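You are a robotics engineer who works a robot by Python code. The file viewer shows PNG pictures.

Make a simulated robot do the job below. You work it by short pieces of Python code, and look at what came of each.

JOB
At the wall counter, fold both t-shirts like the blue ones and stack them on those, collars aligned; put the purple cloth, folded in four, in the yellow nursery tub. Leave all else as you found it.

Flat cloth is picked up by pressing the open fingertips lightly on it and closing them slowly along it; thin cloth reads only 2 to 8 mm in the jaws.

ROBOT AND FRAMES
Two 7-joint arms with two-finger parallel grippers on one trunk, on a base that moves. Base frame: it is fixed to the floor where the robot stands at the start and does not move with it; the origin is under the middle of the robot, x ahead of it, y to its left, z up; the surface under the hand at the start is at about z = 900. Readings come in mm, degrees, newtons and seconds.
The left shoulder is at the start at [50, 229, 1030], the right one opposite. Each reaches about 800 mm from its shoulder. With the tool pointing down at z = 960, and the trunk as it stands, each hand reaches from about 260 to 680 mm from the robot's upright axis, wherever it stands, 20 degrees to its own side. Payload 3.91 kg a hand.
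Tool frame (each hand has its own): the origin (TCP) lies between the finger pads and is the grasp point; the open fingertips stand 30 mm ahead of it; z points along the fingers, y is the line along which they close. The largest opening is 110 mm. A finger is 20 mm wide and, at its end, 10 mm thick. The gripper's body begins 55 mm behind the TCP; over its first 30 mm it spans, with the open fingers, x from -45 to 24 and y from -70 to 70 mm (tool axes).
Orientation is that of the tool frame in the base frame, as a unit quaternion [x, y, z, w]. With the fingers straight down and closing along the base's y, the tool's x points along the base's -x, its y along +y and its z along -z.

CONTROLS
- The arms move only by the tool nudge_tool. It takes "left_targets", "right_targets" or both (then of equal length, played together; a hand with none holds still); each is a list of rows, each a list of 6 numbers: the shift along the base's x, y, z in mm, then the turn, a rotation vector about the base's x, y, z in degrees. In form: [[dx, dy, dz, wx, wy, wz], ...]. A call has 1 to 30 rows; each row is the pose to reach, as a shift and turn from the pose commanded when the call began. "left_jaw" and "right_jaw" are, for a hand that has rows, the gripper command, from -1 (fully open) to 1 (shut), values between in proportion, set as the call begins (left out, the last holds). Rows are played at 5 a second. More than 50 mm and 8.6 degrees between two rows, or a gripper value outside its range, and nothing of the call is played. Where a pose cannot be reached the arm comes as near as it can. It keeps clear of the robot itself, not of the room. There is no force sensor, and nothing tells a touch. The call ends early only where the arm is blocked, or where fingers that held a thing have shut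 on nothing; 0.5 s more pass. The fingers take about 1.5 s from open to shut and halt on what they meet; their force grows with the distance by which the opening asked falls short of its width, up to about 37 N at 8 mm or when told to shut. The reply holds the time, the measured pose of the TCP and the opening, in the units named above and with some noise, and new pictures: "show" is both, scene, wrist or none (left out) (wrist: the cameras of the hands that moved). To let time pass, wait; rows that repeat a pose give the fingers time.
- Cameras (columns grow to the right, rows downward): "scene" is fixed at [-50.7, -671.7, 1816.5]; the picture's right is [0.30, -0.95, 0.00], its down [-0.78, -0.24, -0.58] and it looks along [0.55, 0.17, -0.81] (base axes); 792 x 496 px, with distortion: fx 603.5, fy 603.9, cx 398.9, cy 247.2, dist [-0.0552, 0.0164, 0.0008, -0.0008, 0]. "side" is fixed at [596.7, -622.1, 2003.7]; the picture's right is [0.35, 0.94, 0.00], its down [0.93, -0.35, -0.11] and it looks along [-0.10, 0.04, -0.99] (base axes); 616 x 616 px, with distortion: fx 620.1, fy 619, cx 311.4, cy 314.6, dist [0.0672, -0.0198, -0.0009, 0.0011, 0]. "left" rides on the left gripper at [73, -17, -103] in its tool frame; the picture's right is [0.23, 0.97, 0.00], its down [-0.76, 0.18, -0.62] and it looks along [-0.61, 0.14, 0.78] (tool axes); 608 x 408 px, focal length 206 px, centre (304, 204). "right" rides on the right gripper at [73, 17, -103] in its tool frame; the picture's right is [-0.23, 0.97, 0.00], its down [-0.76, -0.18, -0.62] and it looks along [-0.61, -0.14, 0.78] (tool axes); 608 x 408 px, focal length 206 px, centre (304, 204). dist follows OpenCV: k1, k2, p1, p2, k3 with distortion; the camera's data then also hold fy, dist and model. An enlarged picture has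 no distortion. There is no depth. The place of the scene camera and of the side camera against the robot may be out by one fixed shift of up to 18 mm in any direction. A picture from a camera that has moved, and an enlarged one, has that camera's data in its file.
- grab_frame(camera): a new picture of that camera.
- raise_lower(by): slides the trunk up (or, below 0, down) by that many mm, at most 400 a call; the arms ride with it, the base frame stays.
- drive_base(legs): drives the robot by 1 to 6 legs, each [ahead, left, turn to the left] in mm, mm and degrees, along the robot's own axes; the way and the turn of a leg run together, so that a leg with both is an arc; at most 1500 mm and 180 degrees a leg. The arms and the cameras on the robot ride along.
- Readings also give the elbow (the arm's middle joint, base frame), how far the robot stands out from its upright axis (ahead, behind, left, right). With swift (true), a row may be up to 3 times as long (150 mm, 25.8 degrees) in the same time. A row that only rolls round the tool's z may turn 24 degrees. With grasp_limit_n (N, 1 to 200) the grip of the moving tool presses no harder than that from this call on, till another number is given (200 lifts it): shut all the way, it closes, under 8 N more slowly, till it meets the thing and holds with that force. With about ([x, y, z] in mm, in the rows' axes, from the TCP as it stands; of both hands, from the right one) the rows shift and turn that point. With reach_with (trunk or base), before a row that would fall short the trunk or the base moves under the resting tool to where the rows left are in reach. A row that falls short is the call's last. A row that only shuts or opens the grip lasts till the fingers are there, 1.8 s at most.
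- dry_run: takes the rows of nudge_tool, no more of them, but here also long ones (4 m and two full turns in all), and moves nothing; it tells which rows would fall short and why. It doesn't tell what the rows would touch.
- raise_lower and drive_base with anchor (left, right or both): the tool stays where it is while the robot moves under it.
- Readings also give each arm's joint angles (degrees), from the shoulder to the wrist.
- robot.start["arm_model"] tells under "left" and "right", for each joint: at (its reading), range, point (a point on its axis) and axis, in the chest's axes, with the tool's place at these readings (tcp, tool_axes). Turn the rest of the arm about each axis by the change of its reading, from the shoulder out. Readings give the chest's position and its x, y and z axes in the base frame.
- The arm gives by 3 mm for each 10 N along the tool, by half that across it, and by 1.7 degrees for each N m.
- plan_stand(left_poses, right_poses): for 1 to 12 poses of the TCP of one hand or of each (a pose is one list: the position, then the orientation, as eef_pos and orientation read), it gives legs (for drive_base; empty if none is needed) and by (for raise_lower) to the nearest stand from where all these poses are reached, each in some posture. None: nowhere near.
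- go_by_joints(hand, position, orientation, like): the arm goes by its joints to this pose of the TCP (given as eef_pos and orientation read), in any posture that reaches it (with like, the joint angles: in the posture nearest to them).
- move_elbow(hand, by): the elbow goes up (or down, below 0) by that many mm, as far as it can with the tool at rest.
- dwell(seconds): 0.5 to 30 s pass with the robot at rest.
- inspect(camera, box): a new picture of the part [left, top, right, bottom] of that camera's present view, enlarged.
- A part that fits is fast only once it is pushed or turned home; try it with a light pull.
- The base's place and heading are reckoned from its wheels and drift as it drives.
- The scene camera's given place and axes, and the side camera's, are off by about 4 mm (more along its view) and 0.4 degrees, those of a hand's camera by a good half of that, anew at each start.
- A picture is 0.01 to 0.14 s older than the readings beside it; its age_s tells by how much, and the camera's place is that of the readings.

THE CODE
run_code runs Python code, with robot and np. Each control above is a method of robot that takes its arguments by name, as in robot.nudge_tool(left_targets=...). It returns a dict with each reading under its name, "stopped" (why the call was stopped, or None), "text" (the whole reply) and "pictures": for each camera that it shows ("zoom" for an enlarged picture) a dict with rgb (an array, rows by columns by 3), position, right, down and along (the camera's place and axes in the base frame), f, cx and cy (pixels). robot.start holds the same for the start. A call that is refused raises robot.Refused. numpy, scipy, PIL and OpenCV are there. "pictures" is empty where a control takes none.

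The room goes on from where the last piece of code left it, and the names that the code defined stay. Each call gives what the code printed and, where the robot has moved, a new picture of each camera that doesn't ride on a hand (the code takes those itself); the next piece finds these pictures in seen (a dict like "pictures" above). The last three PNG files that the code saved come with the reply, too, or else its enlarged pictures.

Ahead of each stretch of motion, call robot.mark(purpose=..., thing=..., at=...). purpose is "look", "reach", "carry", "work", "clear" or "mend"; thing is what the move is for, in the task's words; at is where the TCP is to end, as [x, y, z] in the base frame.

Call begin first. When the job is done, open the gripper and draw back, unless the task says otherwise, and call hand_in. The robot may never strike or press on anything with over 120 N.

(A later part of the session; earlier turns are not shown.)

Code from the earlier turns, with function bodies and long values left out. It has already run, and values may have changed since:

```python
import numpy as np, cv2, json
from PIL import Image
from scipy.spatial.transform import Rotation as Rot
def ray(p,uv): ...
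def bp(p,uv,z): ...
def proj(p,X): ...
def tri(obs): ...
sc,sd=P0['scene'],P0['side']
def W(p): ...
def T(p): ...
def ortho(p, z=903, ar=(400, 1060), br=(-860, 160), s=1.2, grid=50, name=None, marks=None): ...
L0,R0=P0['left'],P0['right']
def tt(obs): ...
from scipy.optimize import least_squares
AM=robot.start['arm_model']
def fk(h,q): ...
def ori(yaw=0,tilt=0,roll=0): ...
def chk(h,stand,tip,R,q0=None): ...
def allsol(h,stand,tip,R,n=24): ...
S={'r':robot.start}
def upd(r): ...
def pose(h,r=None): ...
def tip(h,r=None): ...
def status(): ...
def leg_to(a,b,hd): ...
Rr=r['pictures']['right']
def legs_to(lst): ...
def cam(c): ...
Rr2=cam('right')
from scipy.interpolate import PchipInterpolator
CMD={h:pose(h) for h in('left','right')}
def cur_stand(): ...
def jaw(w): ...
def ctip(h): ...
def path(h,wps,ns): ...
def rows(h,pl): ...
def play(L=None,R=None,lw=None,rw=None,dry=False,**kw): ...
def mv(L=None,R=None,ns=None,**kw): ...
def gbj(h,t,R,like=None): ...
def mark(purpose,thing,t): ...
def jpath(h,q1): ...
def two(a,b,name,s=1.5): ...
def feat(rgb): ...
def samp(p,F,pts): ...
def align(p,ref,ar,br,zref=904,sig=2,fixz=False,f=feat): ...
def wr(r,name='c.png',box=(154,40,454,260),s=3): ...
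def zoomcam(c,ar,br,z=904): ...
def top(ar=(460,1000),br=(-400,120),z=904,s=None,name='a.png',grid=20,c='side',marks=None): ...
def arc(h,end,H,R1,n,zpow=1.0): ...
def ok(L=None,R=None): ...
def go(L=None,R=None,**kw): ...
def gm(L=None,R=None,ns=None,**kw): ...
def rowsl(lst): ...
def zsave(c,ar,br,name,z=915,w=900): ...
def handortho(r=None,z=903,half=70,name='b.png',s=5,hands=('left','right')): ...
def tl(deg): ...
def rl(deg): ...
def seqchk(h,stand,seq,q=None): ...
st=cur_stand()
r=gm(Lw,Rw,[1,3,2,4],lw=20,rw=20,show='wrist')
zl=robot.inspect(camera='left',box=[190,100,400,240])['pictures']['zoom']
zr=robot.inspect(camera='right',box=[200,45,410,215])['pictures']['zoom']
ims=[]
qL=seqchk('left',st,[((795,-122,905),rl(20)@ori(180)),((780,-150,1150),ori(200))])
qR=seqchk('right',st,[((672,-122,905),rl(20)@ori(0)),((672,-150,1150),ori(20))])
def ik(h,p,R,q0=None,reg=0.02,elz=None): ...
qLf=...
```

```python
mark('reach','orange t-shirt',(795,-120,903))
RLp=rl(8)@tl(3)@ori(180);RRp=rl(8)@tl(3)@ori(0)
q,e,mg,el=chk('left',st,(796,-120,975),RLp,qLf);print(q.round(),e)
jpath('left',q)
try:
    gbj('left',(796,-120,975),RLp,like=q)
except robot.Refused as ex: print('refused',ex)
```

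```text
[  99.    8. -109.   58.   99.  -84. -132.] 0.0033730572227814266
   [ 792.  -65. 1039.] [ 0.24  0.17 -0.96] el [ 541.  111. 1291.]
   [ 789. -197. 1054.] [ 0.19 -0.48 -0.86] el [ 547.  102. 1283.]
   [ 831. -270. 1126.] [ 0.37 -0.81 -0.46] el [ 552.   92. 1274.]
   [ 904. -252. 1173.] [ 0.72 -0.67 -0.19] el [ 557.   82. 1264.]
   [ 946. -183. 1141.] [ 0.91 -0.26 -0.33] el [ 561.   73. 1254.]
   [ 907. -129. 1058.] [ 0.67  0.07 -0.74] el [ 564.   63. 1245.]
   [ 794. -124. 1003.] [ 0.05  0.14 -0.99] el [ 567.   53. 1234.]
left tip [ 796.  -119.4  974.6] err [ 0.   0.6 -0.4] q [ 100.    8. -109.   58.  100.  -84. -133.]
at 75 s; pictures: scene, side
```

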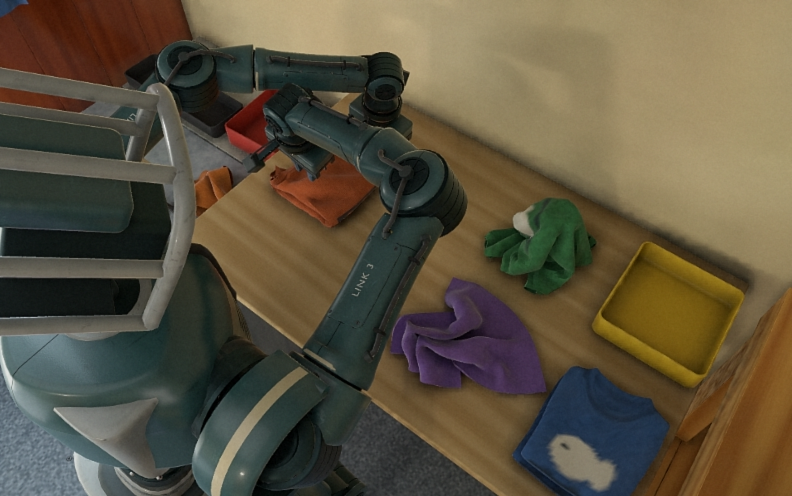

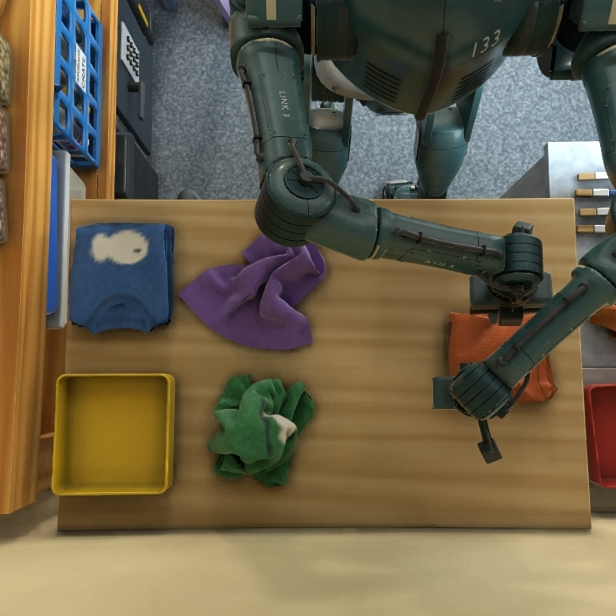

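```python
r=gm([((796,-120,945),RLp)],[((668,-120,945),RRp)],[5],lw=36,rw=36,show='wrist');handortho(r,z=910)
```

```text
left tip [ 795.9 -119.8  944.4] err [-0.1  0.1 -0.6] w 36.2 q [97, 8, -110, 58, 98, -82, -132]
right tip [ 667.7 -119.7  944.5] err [-0.6  0.5 -0.5] w 36.2 q [102, 2, -110, 83, 103, -64, 78]
at 77 s; pictures: scene, side, b.png
```

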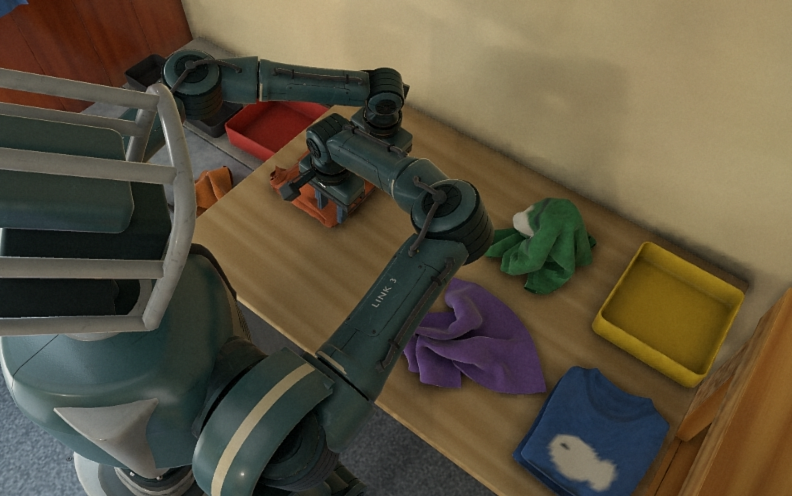

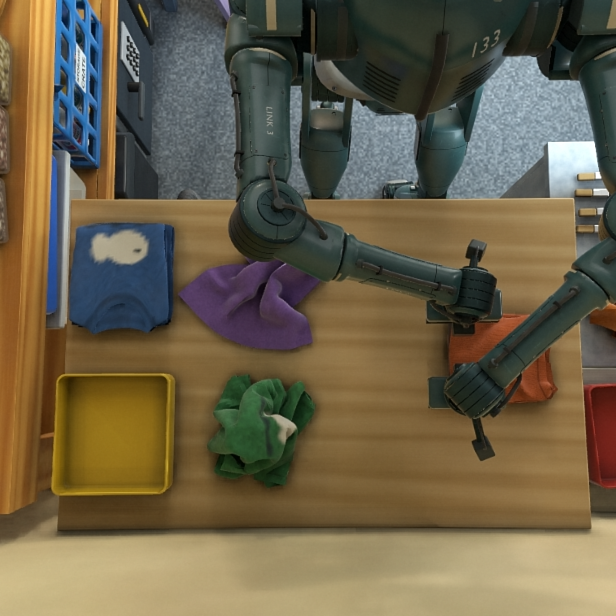

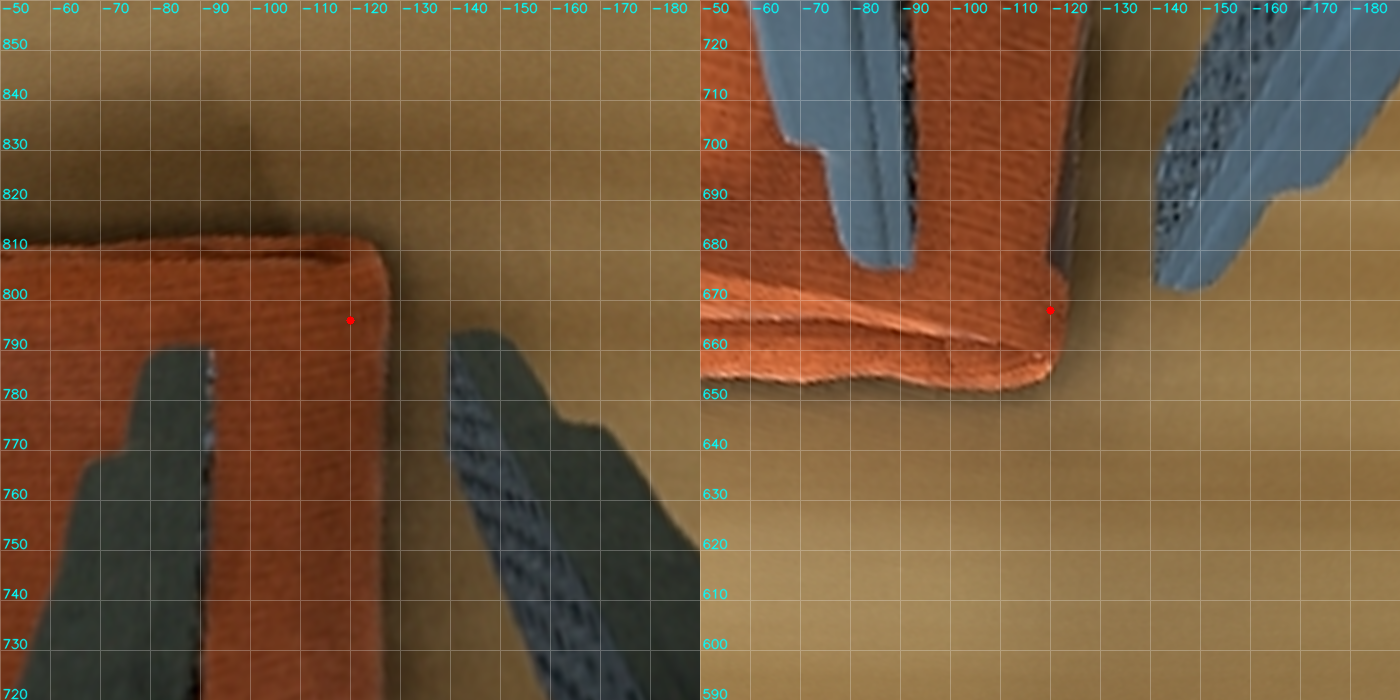

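```python
r=gm([((795,-119,918),None),((795,-119,902.5),None)],[((675,-115,919),None),((675,-115,903.5),None)],[2,3],show='wrist');wr(r)
```

```text
left tip [ 794.7 -118.8  904. ] err [-0.3  0.1  1.5] w 36.2 q [93, 7, -112, 57, 97, -78, -132]
right tip [ 675.3 -114.9  905.3] err [-0.1  0.3  1.8] w 36.2 q [98, 0, -112, 80, 100, -61, 77]
at 78 s; pictures: scene, side, c.png
```

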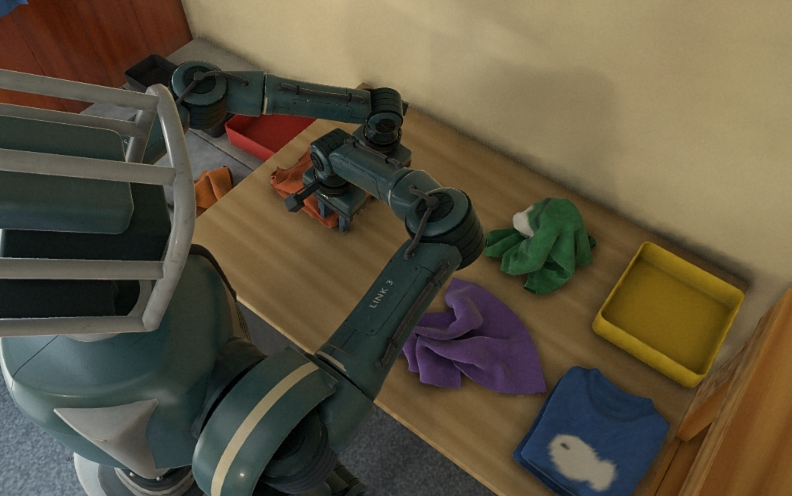

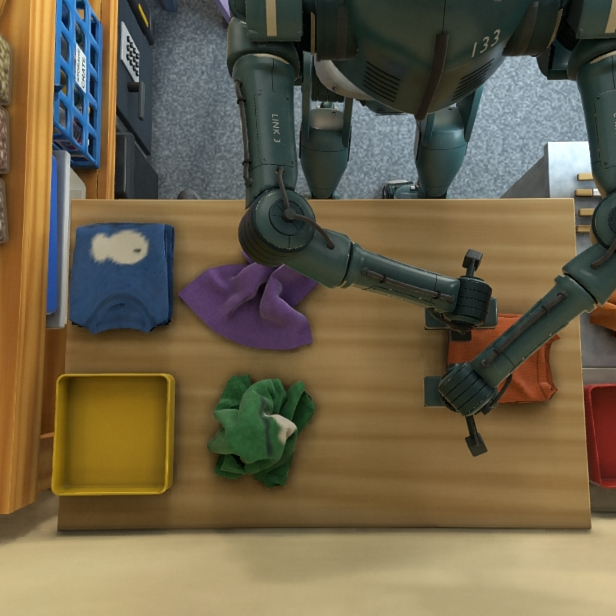

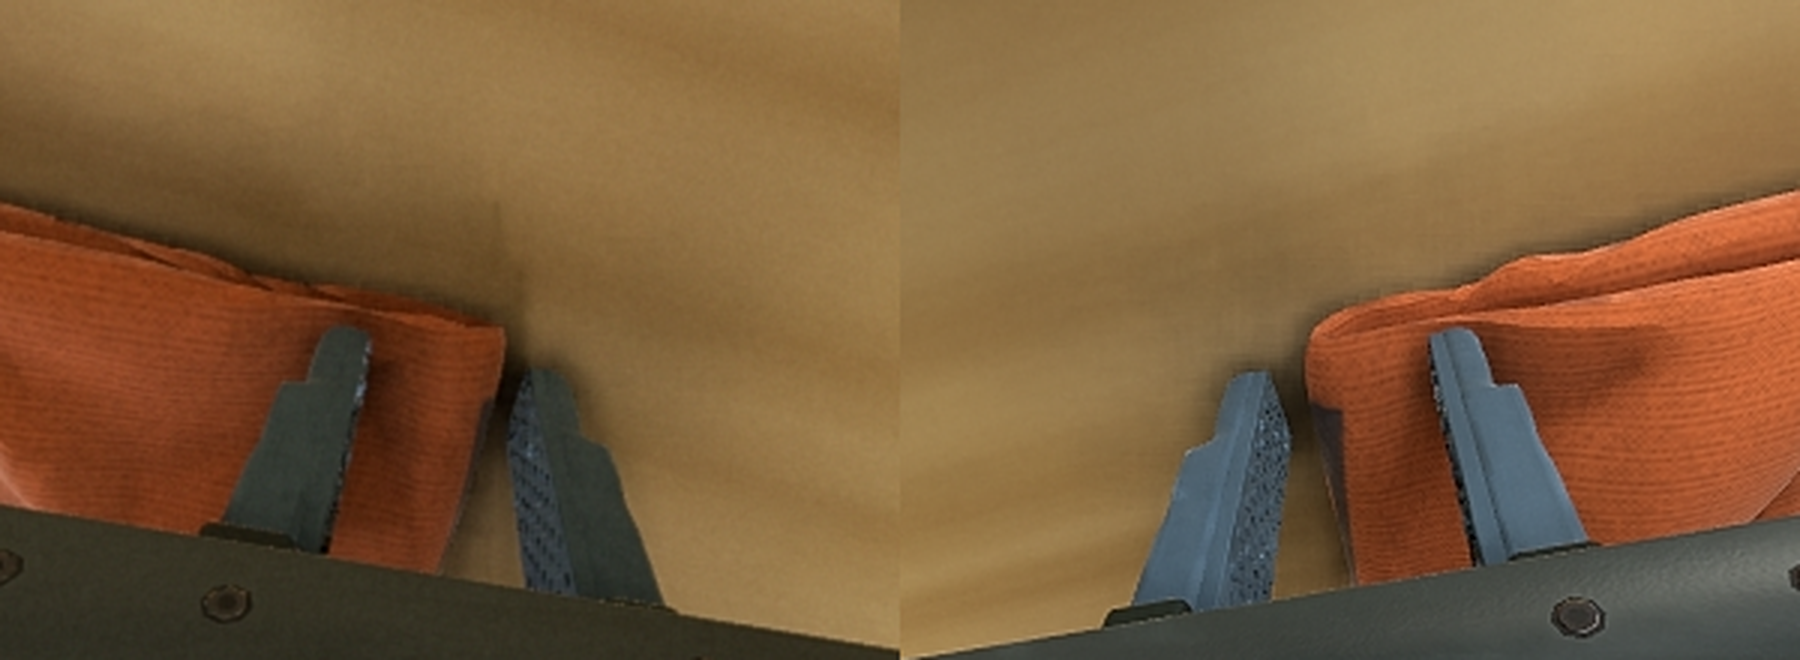

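```python
r=gm([((795,-116,902),None),((795,-109,901.5),None)],[((675,-112,903),None),((675,-105,902.5),None)],[1,4],lw=0,rw=0,grasp_limit_n=35,show='wrist');wr(r)
```

```text
left tip [ 794.8 -110.7  905.2] err [-0.3 -1.7  3.7] w 6.0 q [94, 8, -112, 58, 97, -78, -132]
right tip [ 675.5 -105.8  906.4] err [ 0.1 -0.7  3.9] w 6.0 q [97, -1, -112, 78, 100, -62, 77]
at 80 s; pictures: scene, side, c.png
```

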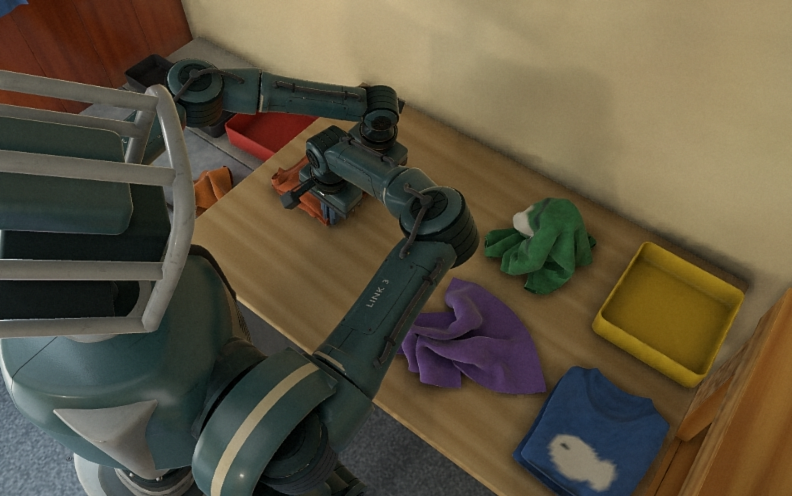

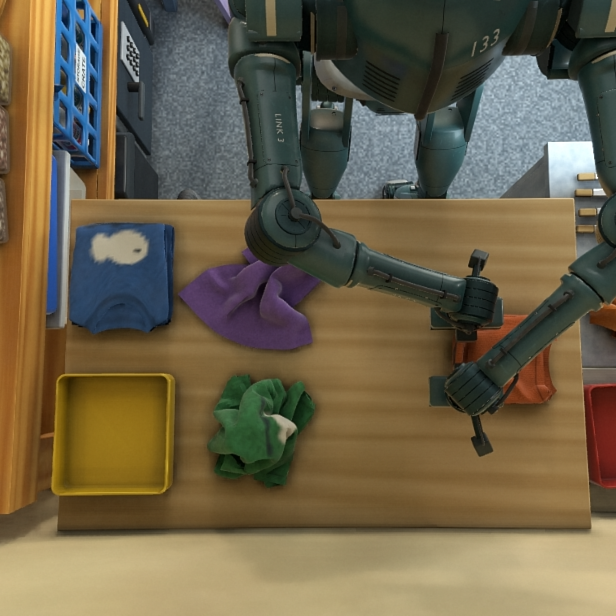

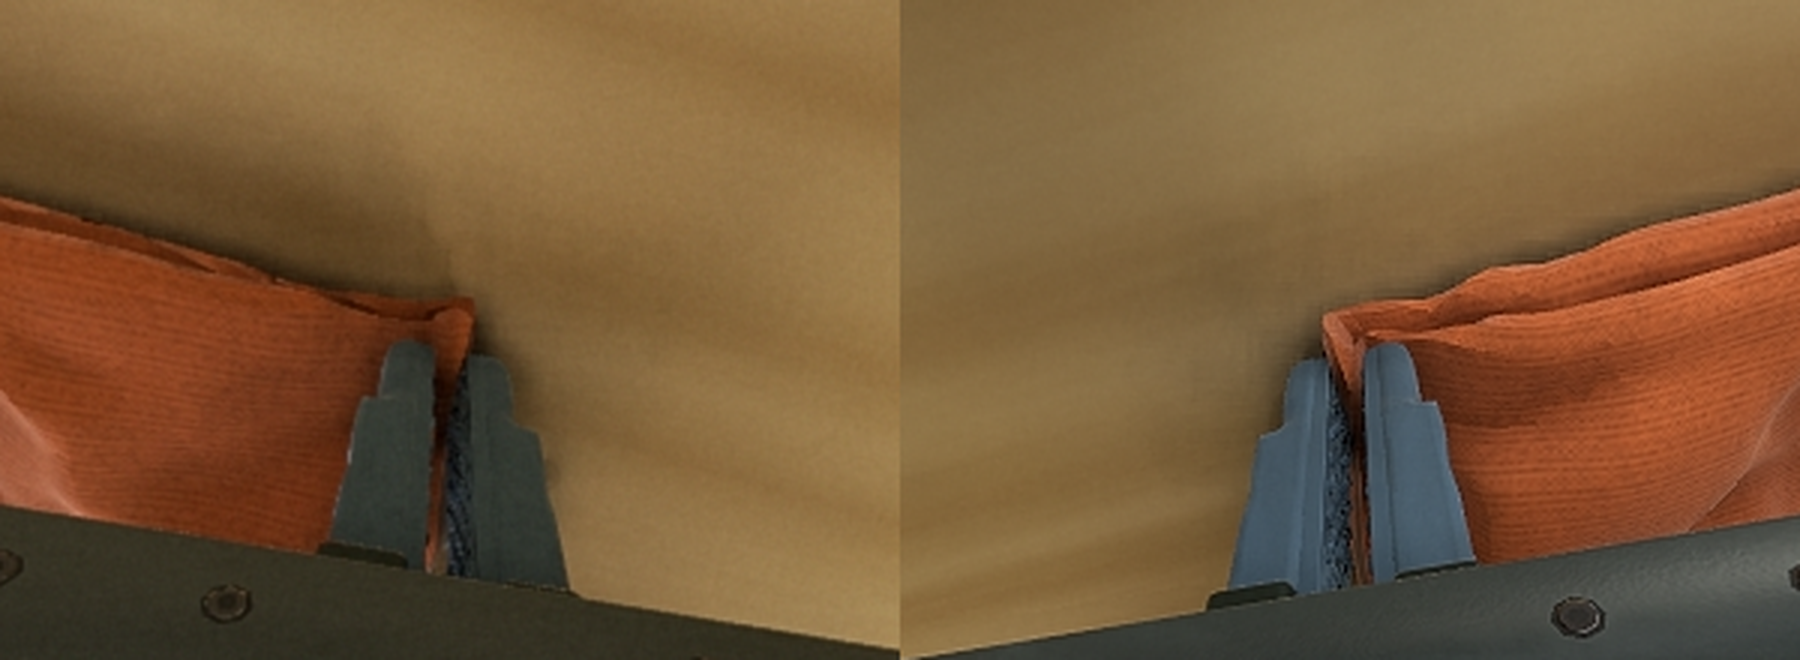

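```python
def rz(d): return Rot.from_euler('z',d,degrees=True).as_matrix()
def pair(c,psi,rho,half=60.,base=None):
    """c: centre of the two tips; returns ((tipL,RL),(tipR,RR))"""
    c=np.array(c,float);d=rz(psi)@np.array([half,0,0]);M=rz(psi)@rl(rho)
    bl,br=base or (ori(180),ori(0))
    return (c+d,M@bl),(c-d,M@br)
def pairpath(keys,ns,half=60.,base=None):
    keys=np.array(keys,float);ts=np.r_[0,np.cumsum(ns)];K=PchipInterpolator(ts,keys)(np.arange(1,ts[-1]+1));L=[];R=[]
    for k in K:
        l,r_=pair(k[:3],k[3],k[4],k[5] if len(k)>5 else half,base);L.append((l[0]-30*l[1][:,2],l[1]));R.append((r_[0]-30*r_[1][:,2],r_[1]))
    return L,R
mark('carry','orange t-shirt',(500,-700,955))
Lp,Rp=pairpath([(735,-107,902,-1.5,8),(735,-70,1010,0,5),(735,-60,1120,10,-5),(745,-130,1175,65,-20),(765,-197,1180,122,-30)],[4,4,8,9],half=60.5)
r=go(Lp,Rp,grasp_limit_n=200,show='wrist');wr(r,box=(0,0,608,300),s=1.5)
```

```text
left tip [ 732.8 -145.1 1179.8] err [-0.1  0.6 -0.2] w 5.4 q [133, 9, -113, 85, 104, -86, 8]
right tip [ 796.8 -247.7 1179.7] err [-0.4  0.4 -0.5] w 5.2 q [113, 26, -91, 82, 96, -74, -63]
at 86 s; pictures: scene, side, c.png
```

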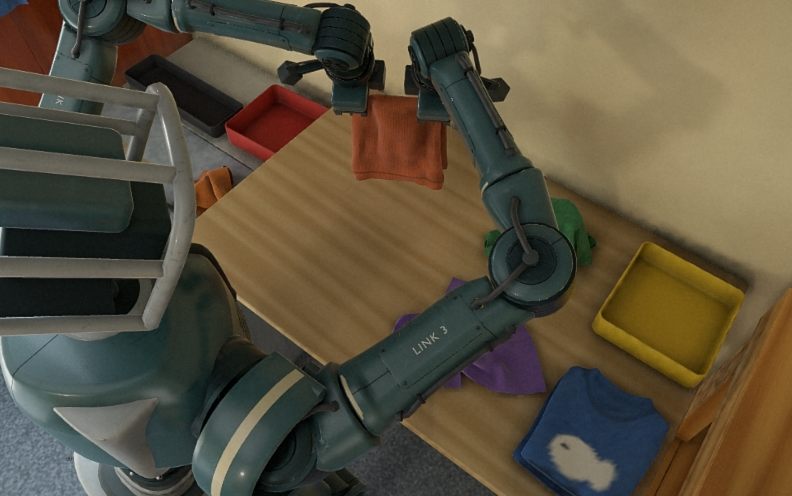

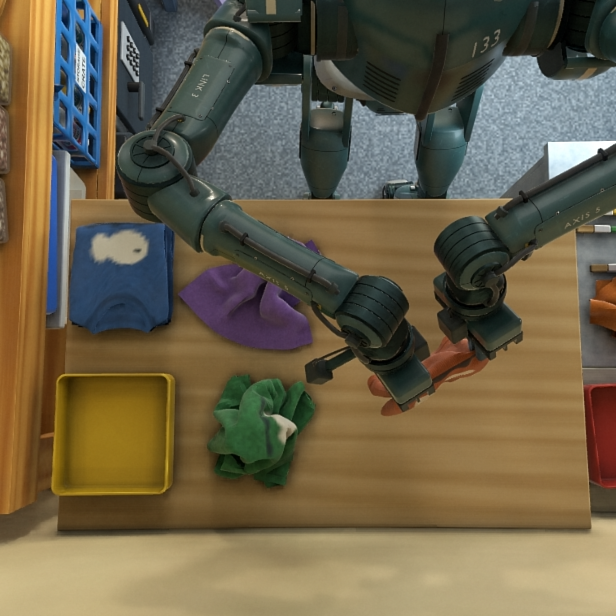

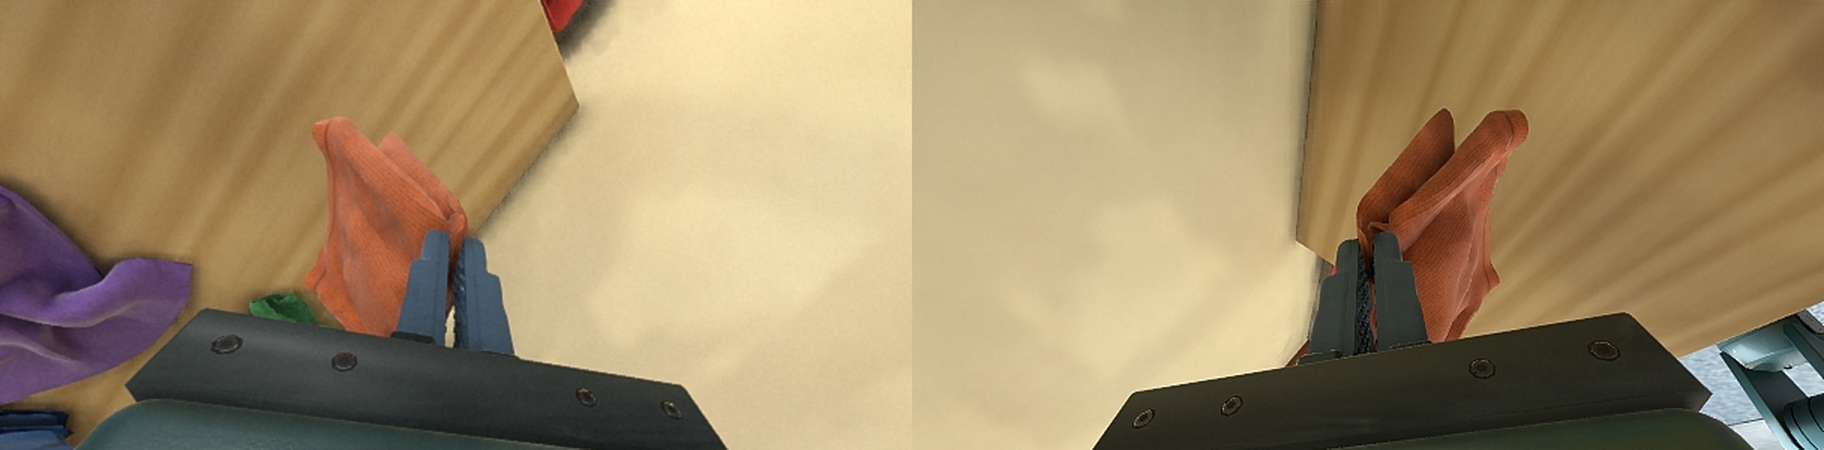

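```python
def drive(lst,**kw):
    old=cur_stand();r=upd(robot.drive_base(legs=legs_to(lst),**kw))
    for h in('left','right'):CMD[h]=pose(h)
    status();return r
r=drive([(160,-298,-37)])
Lc,Rc=cam('left'),cam('right');two(Lc['rgb'],Rc['rgb'],'c.png')
```

```text
STOPPED: stopped in leg 1: the robot was blocked (the scanner: something stands in the base's way); the commanded pose is now the measured one
left tip [ 728.7 -251.  1179.7] dir [ 0.46  0.2  -0.87] y [0.8  0.34 0.5 ] w 5.4 q [ 133.    9. -113.   85.  104.  -86.    8.] el [ 521.  -15. 1396.]
right tip [ 776.6 -361.7 1179.8] dir [ 0.46  0.2  -0.86] y [-0.79 -0.34 -0.51] w 5.2 q [113.  26. -91.  82.  96. -74. -63.] el [ 470. -617. 1303.]
t 90.7 stand [ 207.5 -231.1] -8.0 chest z 1190.8 out [600.0, 300.0, 320.0, 410.0]
at 91 s; pictures: scene, side, c.png
```

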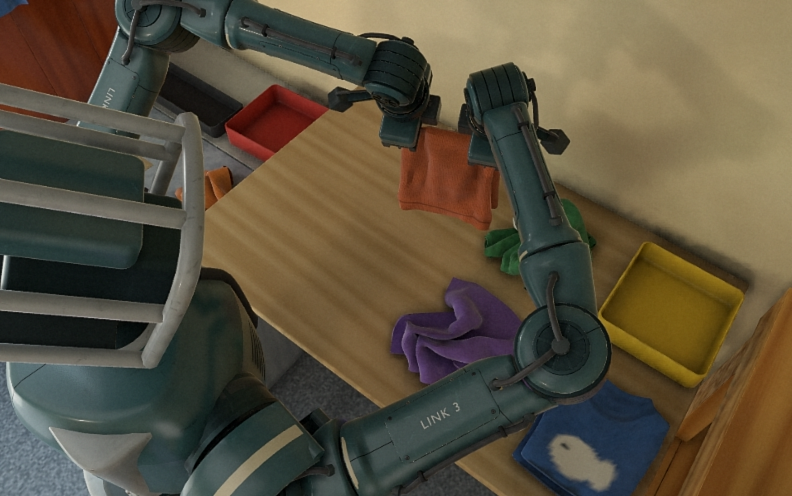

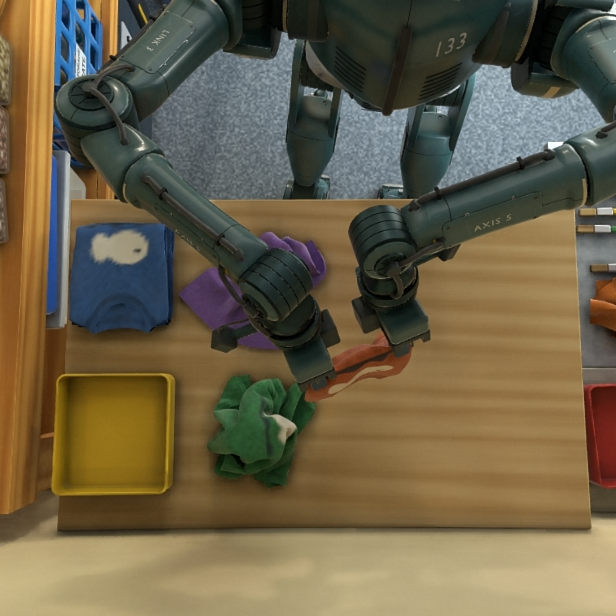

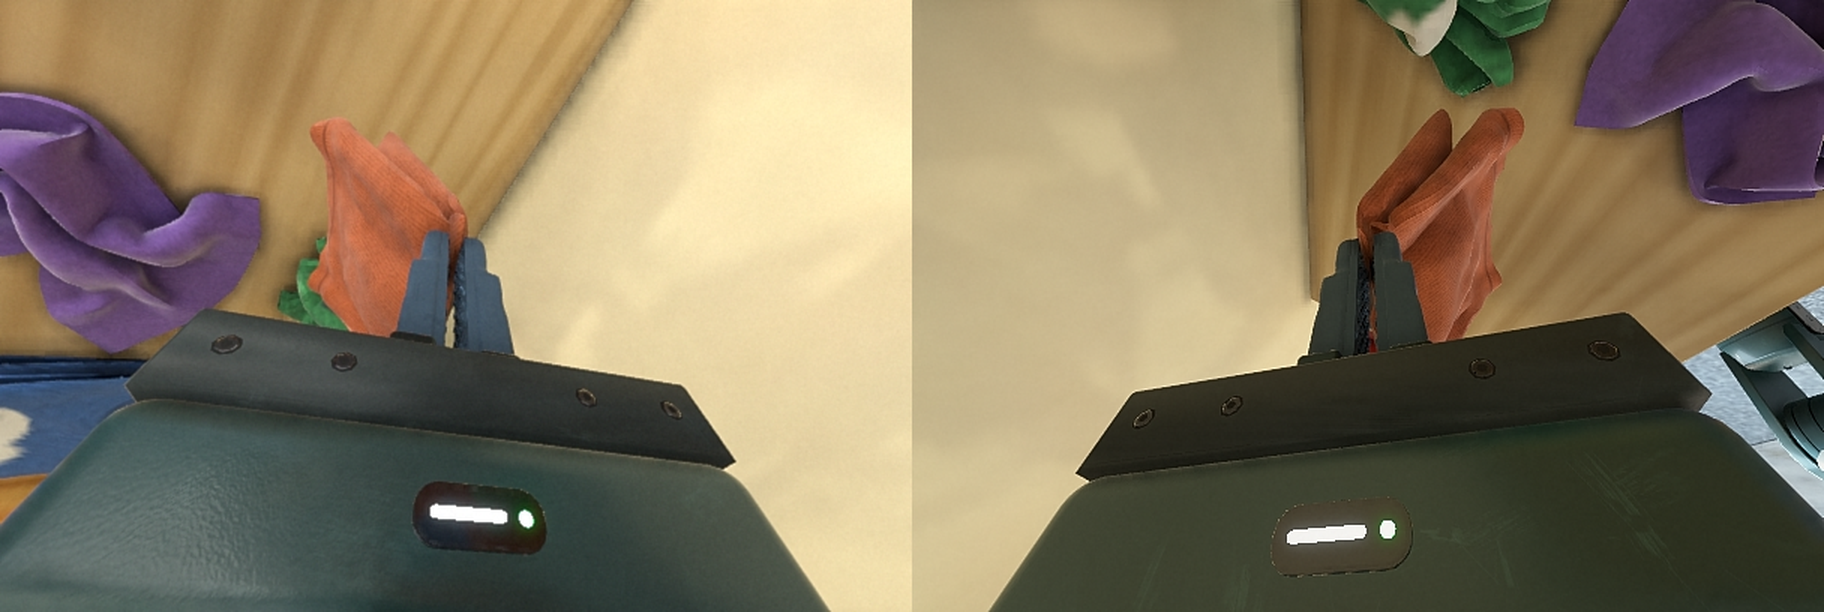

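```python
def pairnow(base=None):
    l,r_=ctip('left'),ctip('right');c=(l+r_)/2;d=l-r_;psi=np.degrees(np.arctan2(d[1],d[0]))
    M=rz(-psi)@CMD['right'][1]@(base or (ori(180),ori(0)))[1].T;rho=np.degrees(np.arctan2(M[2,1],M[2,2]))
    return (*c,psi,rho,np.linalg.norm(d)/2)
k0=pairnow();print(np.round(k0,1))
mark('look','floor beside the base',(490,-380,1190))
Lp,Rp=pairpath([k0,(495,-370,1190,90,-24,60.5)],[10])
r=go(Lp,Rp,show='wrist');Lc,Rc=r['pictures']['left'],r['pictures']['right'];two(Lc['rgb'],Rc['rgb'],'c.png')
ortho(Lc,z=0,ar=(-200,700),br=(-1000,200),s=0.9,grid=100,name='a.png');ortho(Rc,z=0,ar=(-200,700),br=(-1000,200),s=0.9,grid=100,name='b.png')
```

```text
[ 752.7 -306.3 1179.8  113.4  -30.4   60.3]
left tip [ 495.3 -309.5 1190.8] err [0.3 0.1 0.8] w 5.4 q [144, 7, -92, 111, 119, -84, 19]
right tip [ 494.6 -430.  1190.8] err [-0.3  0.4  0.8] w 5.2 q [134, 53, -85, 134, 114, -93, -14]
at 94 s; pictures: scene, side, c.png, a.png, b.png
```

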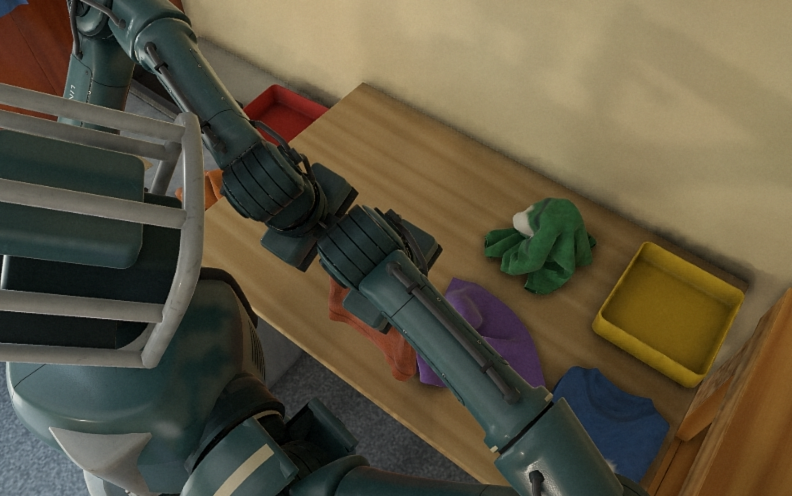

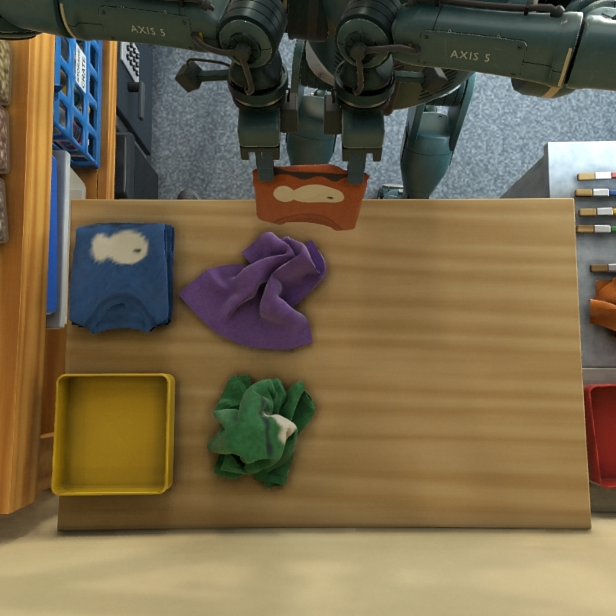

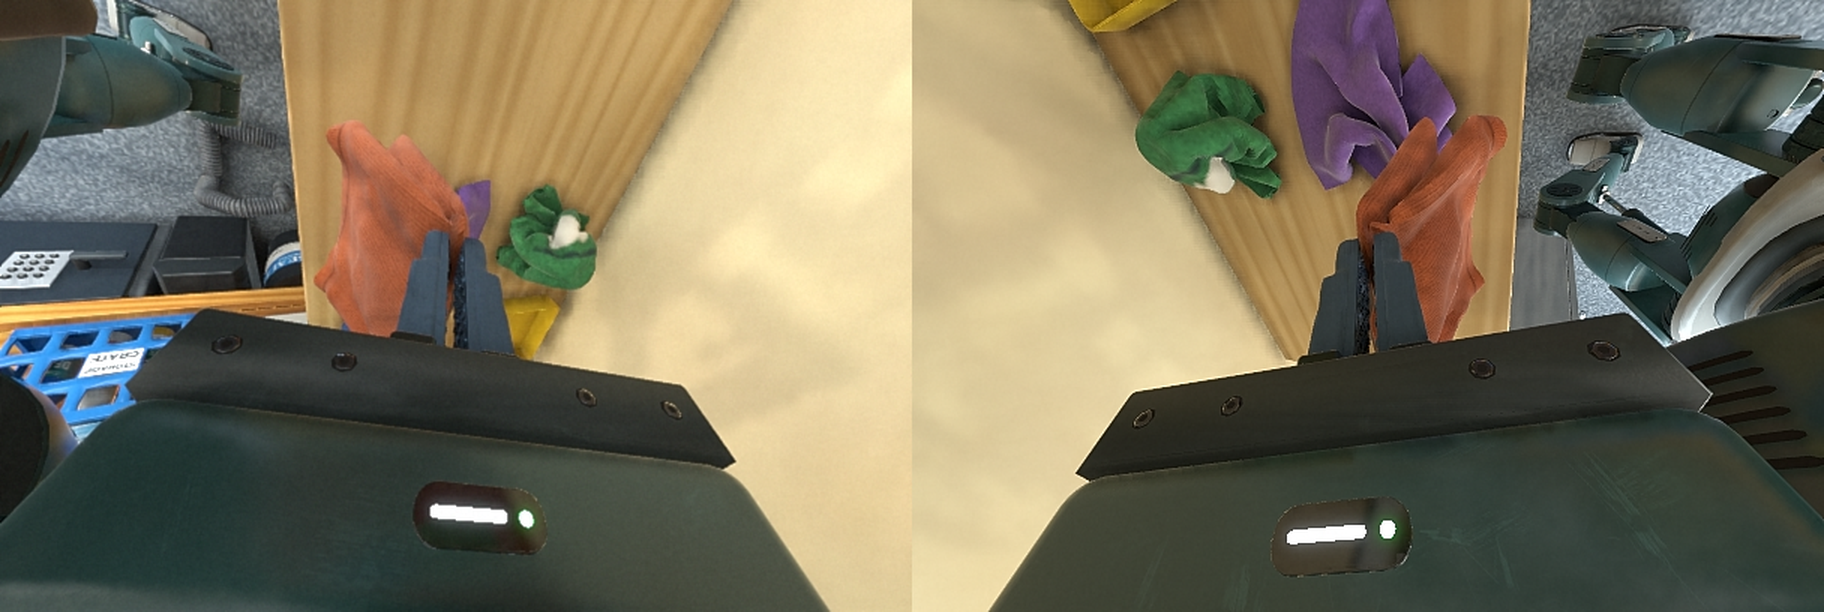

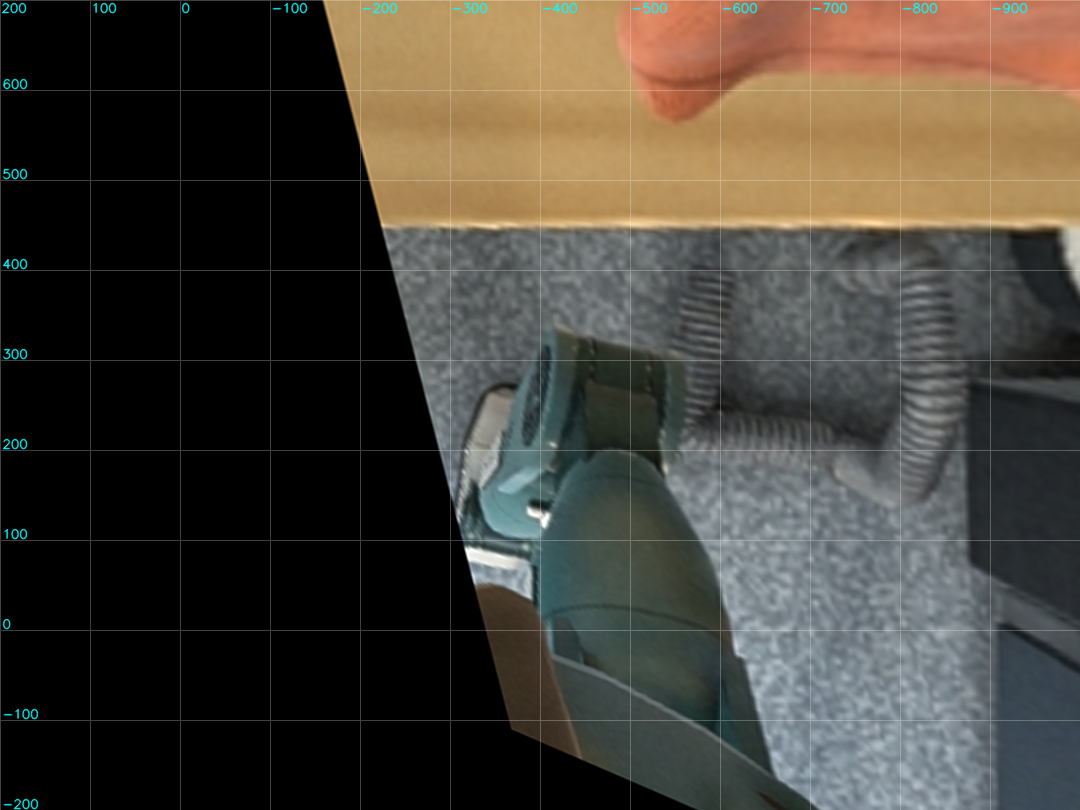

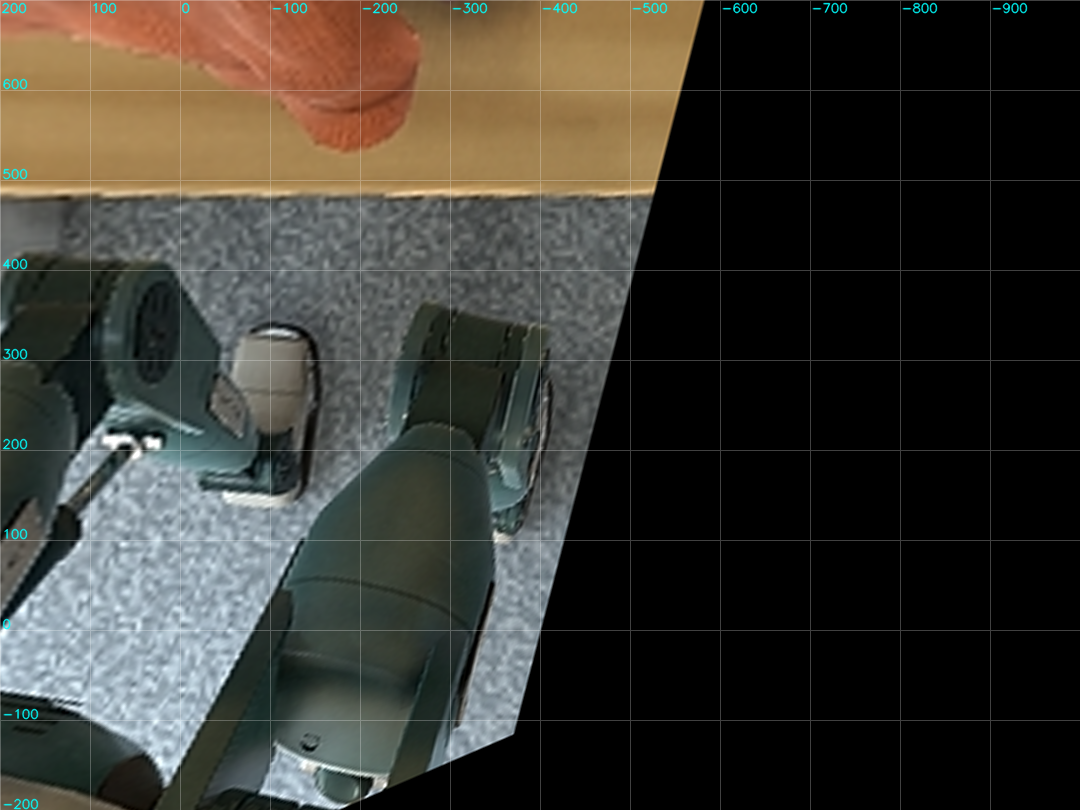

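```python
k0=pairnow()
for stand in [(190,-222,-50,1190),(190,-222,-47,1190)]:
    print(stand)
    for i,h in enumerate(('left','right')):
        q=np.array(S['r'][h+'_joint angles'])
        for hd in(-20,-35):
            t,R=pair(k0[:3],90,-24,60.5)[i];q=chk(h,(200,-225,hd,1190),t,R,q)[0]
        seqchk(h,stand,[pair(k[:3],k[3],k[4],60.5)[i] for k in [k0,(600,-550,1180,90,-45),(700,-699,1130,90,-60),(600,-699,1040,90,-50),(500,-699,955,90,-38),(460,-699,1000,90,-30)]],q)
```

```text
(190, -222, -50, 1190)
  left [ 495. -310. 1190.] [153, 38, -100, 133, 129, -99, 45] err 0.0 mg 11 el [ 611.  -91. 1415.]
  left [ 600. -490. 1180.] [139, 15, -117, 104, 97, -97, 34] err 0.0 mg 18 el [ 578. -232. 1413.]
  left [ 700. -638. 1130.] [110, 0, -115, 64, 63, -98, 18] err 0.0 mg 17 el [ 573. -349. 1290.]
  left [ 600. -638. 1040.] [106, -6, -115, 69, 72, -98, 31] err 0.0 mg 17 el [ 549. -374. 1264.]
  left [ 500. -638.  955.] [96, -13, -110, 67, 75, -97, 40] err 0.0 mg 10 el [ 522. -397. 1214.]
  left [ 460. -638. 1000.] [104, -14, -108, 68, 88, -95, 39] err 0.0 mg 9 el [ 512. -394. 1257.]
  right [ 495. -430. 1190.] [138, 11, -99, 103, 121, -63, -50] err 0.0 mg 32 el [ 153. -592. 1416.]
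  right [ 600. -610. 1180.] [121, 19, -106, 87, 106, -44, -71] err 0.0 mg 41 el [ 148. -661. 1338.]
  right [ 700. -760. 1130.] [98, 8, -99, 42, 126, -35, -119] err 0.0 mg 31 el [ 227. -657. 1231.]
  right [ 600. -760. 1040.] [98, 26, -105, 70, 111, -32, -104] err 0.0 mg 42 el [ 139. -702. 1223.]
  right [ 500. -760.  955.] [94, 38, -107, 85, 99, -38, -97] err 0.0 mg 40 el [  76. -717. 1201.]
  right [ 460. -760. 1000.] [101, 41, -107, 89, 102, -51, -96] err 0.0 mg 40 el [  56. -715. 1233.]
(190, -222, -47, 1190)
  left [ 495. -310. 1190.] [152, 36, -100, 131, 128, -98, 43] err 0.0 mg 13 el [ 600.  -82. 1419.]
  left [ 600. -490. 1180.] [138, 12, -116, 101, 97, -96, 32] err 0.0 mg 19 el [ 569. -227. 1413.]
  left [ 700. -638. 1130.] [109, -4, -113, 59, 61, -97, 15] err 0.0 mg 18 el [ 562. -345. 1281.]
  left [ 600. -638. 1040.] [104, -10, -113, 64, 70, -98, 28] err 0.0 mg 13 el [ 540. -368. 1255.]
  left [ 500. -638.  955.] [94, -16, -108, 63, 71, -97, 37] err 0.0 mg 7 el [ 513. -388. 1203.]
  left [ 460. -638. 1000.] [102, -18, -106, 64, 85, -96, 36] err 0.0 mg 5 el [ 504. -386. 1247.]
  right [ 495. -430. 1190.] [138, 13, -99, 105, 120, -64, -48] err 0.0 mg 32 el [ 160. -602. 1415.]
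  right [ 600. -610. 1180.] [121, 24, -106, 90, 103, -45, -68] err 0.0 mg 41 el [ 150. -672. 1337.]
  right [ 700. -760. 1130.] [99, 14, -100, 49, 123, -32, -114] err 0.0 mg 37 el [ 221. -674. 1236.]
  right [ 600. -760. 1040.] [98, 31, -106, 75, 108, -31, -100] err 0.0 mg 41 el [ 138. -712. 1225.]
  right [ 500. -760.  955.] [94, 43, -107, 88, 96, -38, -95] err 0.0 mg 40 el [  75. -725. 1201.]
  right [ 460. -760. 1000.] [102, 46, -107, 92, 100, -52, -94] err 0.0 mg 40 el [  54. -723. 1231.]
at 94 s; pictures: none, as the robot has not moved
```

```python
mark('carry','orange t-shirt',(500,-700,955))
r=drive([(190,-219,-50)])
Lc,Rc=cam('left'),cam('right');two(Lc['rgb'],Rc['rgb'],'c.png')
```

```text
left tip [ 361.2 -464.  1190.8] dir [ 0.32 -0.26 -0.91] y [ 0.7  -0.58  0.41] w 5.2 q [144.   7. -92. 111. 119. -84.  19.] el [ 526. -225. 1442.]
right tip [ 284.5 -556.4 1190.7] dir [ 0.31 -0.26 -0.91] y [-0.71  0.58 -0.41] w 5.0 q [134.  53. -85. 134. 114. -93. -14.] el [ -22. -676. 1334.]
t 97.3 stand [ 191.4 -217.3] -47.4 chest z 1191.0 out [330.0, 300.0, 300.0, 520.0]
at 98 s; pictures: scene, side, c.png
```

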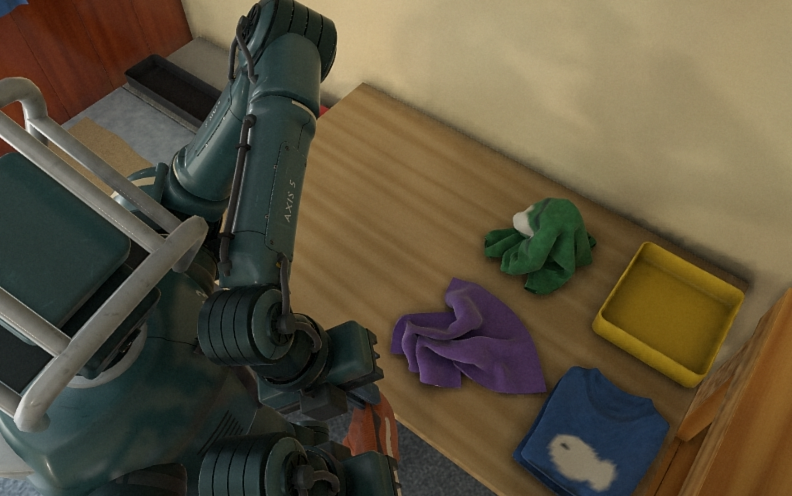

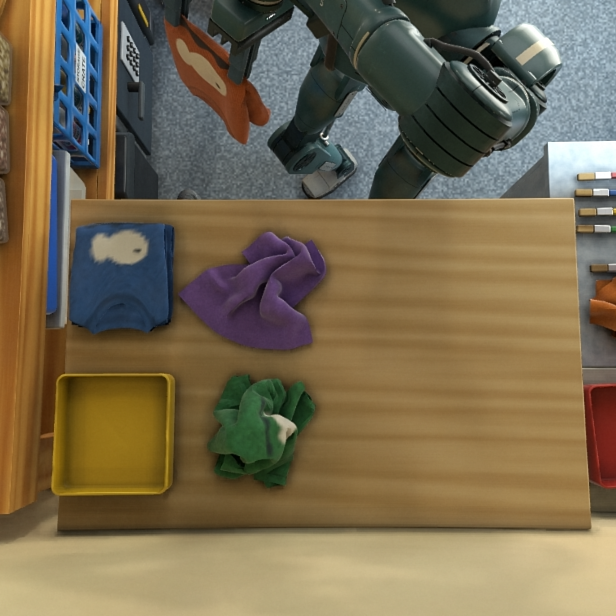

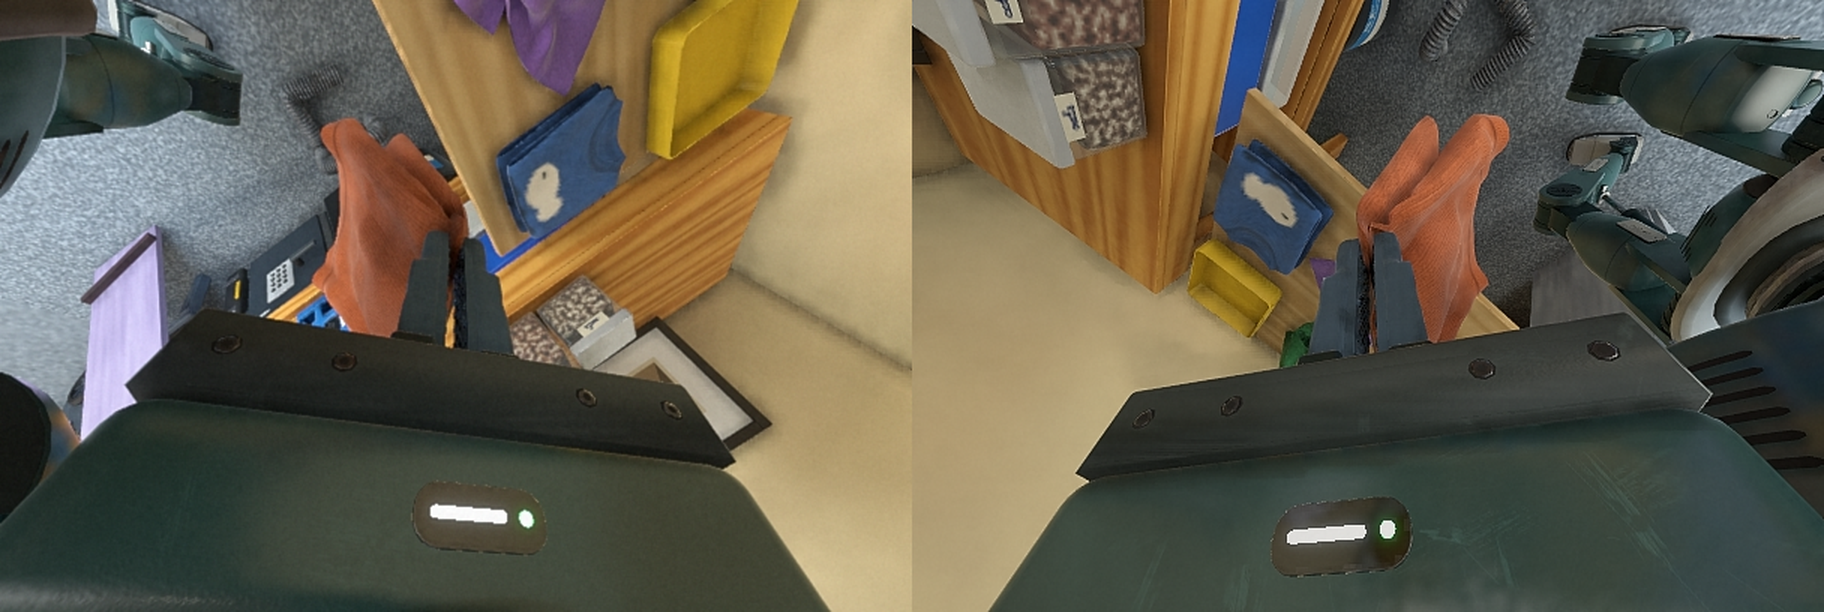

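```python
print('lid corner',tt([(Rr2,(97,108)),(Rc,(104,109))]),tt([(Rr2,(146,91)),(Rc,(156,92))]))
def featb(rgb):
    x=rgb.astype(float)+8;return np.log(x[...,2]/x[...,0])
print('left',align(Lc,sd,(480,700),(-800,-600),zref=930,sig=.7,f=featb,fixz=True))
print('right',align(Rc,sd,(480,680),(-800,-640),zref=930,sig=.7,f=featb,fixz=True))
ortho(Lc,z=936,ar=(420,1000),br=(-940,-500),s=1.6,grid=20,name='a.png');ortho(Rc,z=936,ar=(420,1000),br=(-940,-500),s=1.6,grid=20,name='b.png')
ortho(sd,z=936,ar=(420,1000),br=(-940,-500),s=1.6,grid=20,name='c.png')
Image.fromarray(np.hstack([np.array(Image.open(n)) for n in('a.png','b.png','c.png')])).save('c.png')
import os;os.remove('a.png');os.remove('b.png')
```

```text
lid corner (array([ 539.5, -848.1, 1116.4]), [3.4, 3.4]) (array([ 539.5, -851.4, 1020.5]), [6.9, 6.9])
left (array([  0. ,  34.7, -10.2]), np.float64(0.798))
right (array([-5.3, 10.6, -5.4]), np.float64(0.6))
at 98 s; pictures: none, as the robot has not moved
```

```python
def ortho_im(p,**kw):
    ortho(p,name='/tmp/_t.png',**kw);return np.array(Image.open('/tmp/_t.png'))
Image.fromarray(np.hstack([ortho_im(p,z=936,ar=(420,1000),br=(-900,-500),s=1.5,grid=20) for p in(Lc,Rc,sd)])).save('a.png')
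z_=robot.inspect(camera='right',box=[0,0,260,200])['pictures']['zoom'];Image.fromarray(z_['rgb']).resize((1216,816)).save('b.png')
```

```text
at 98 s; pictures: _t.png, a.png, b.png
```

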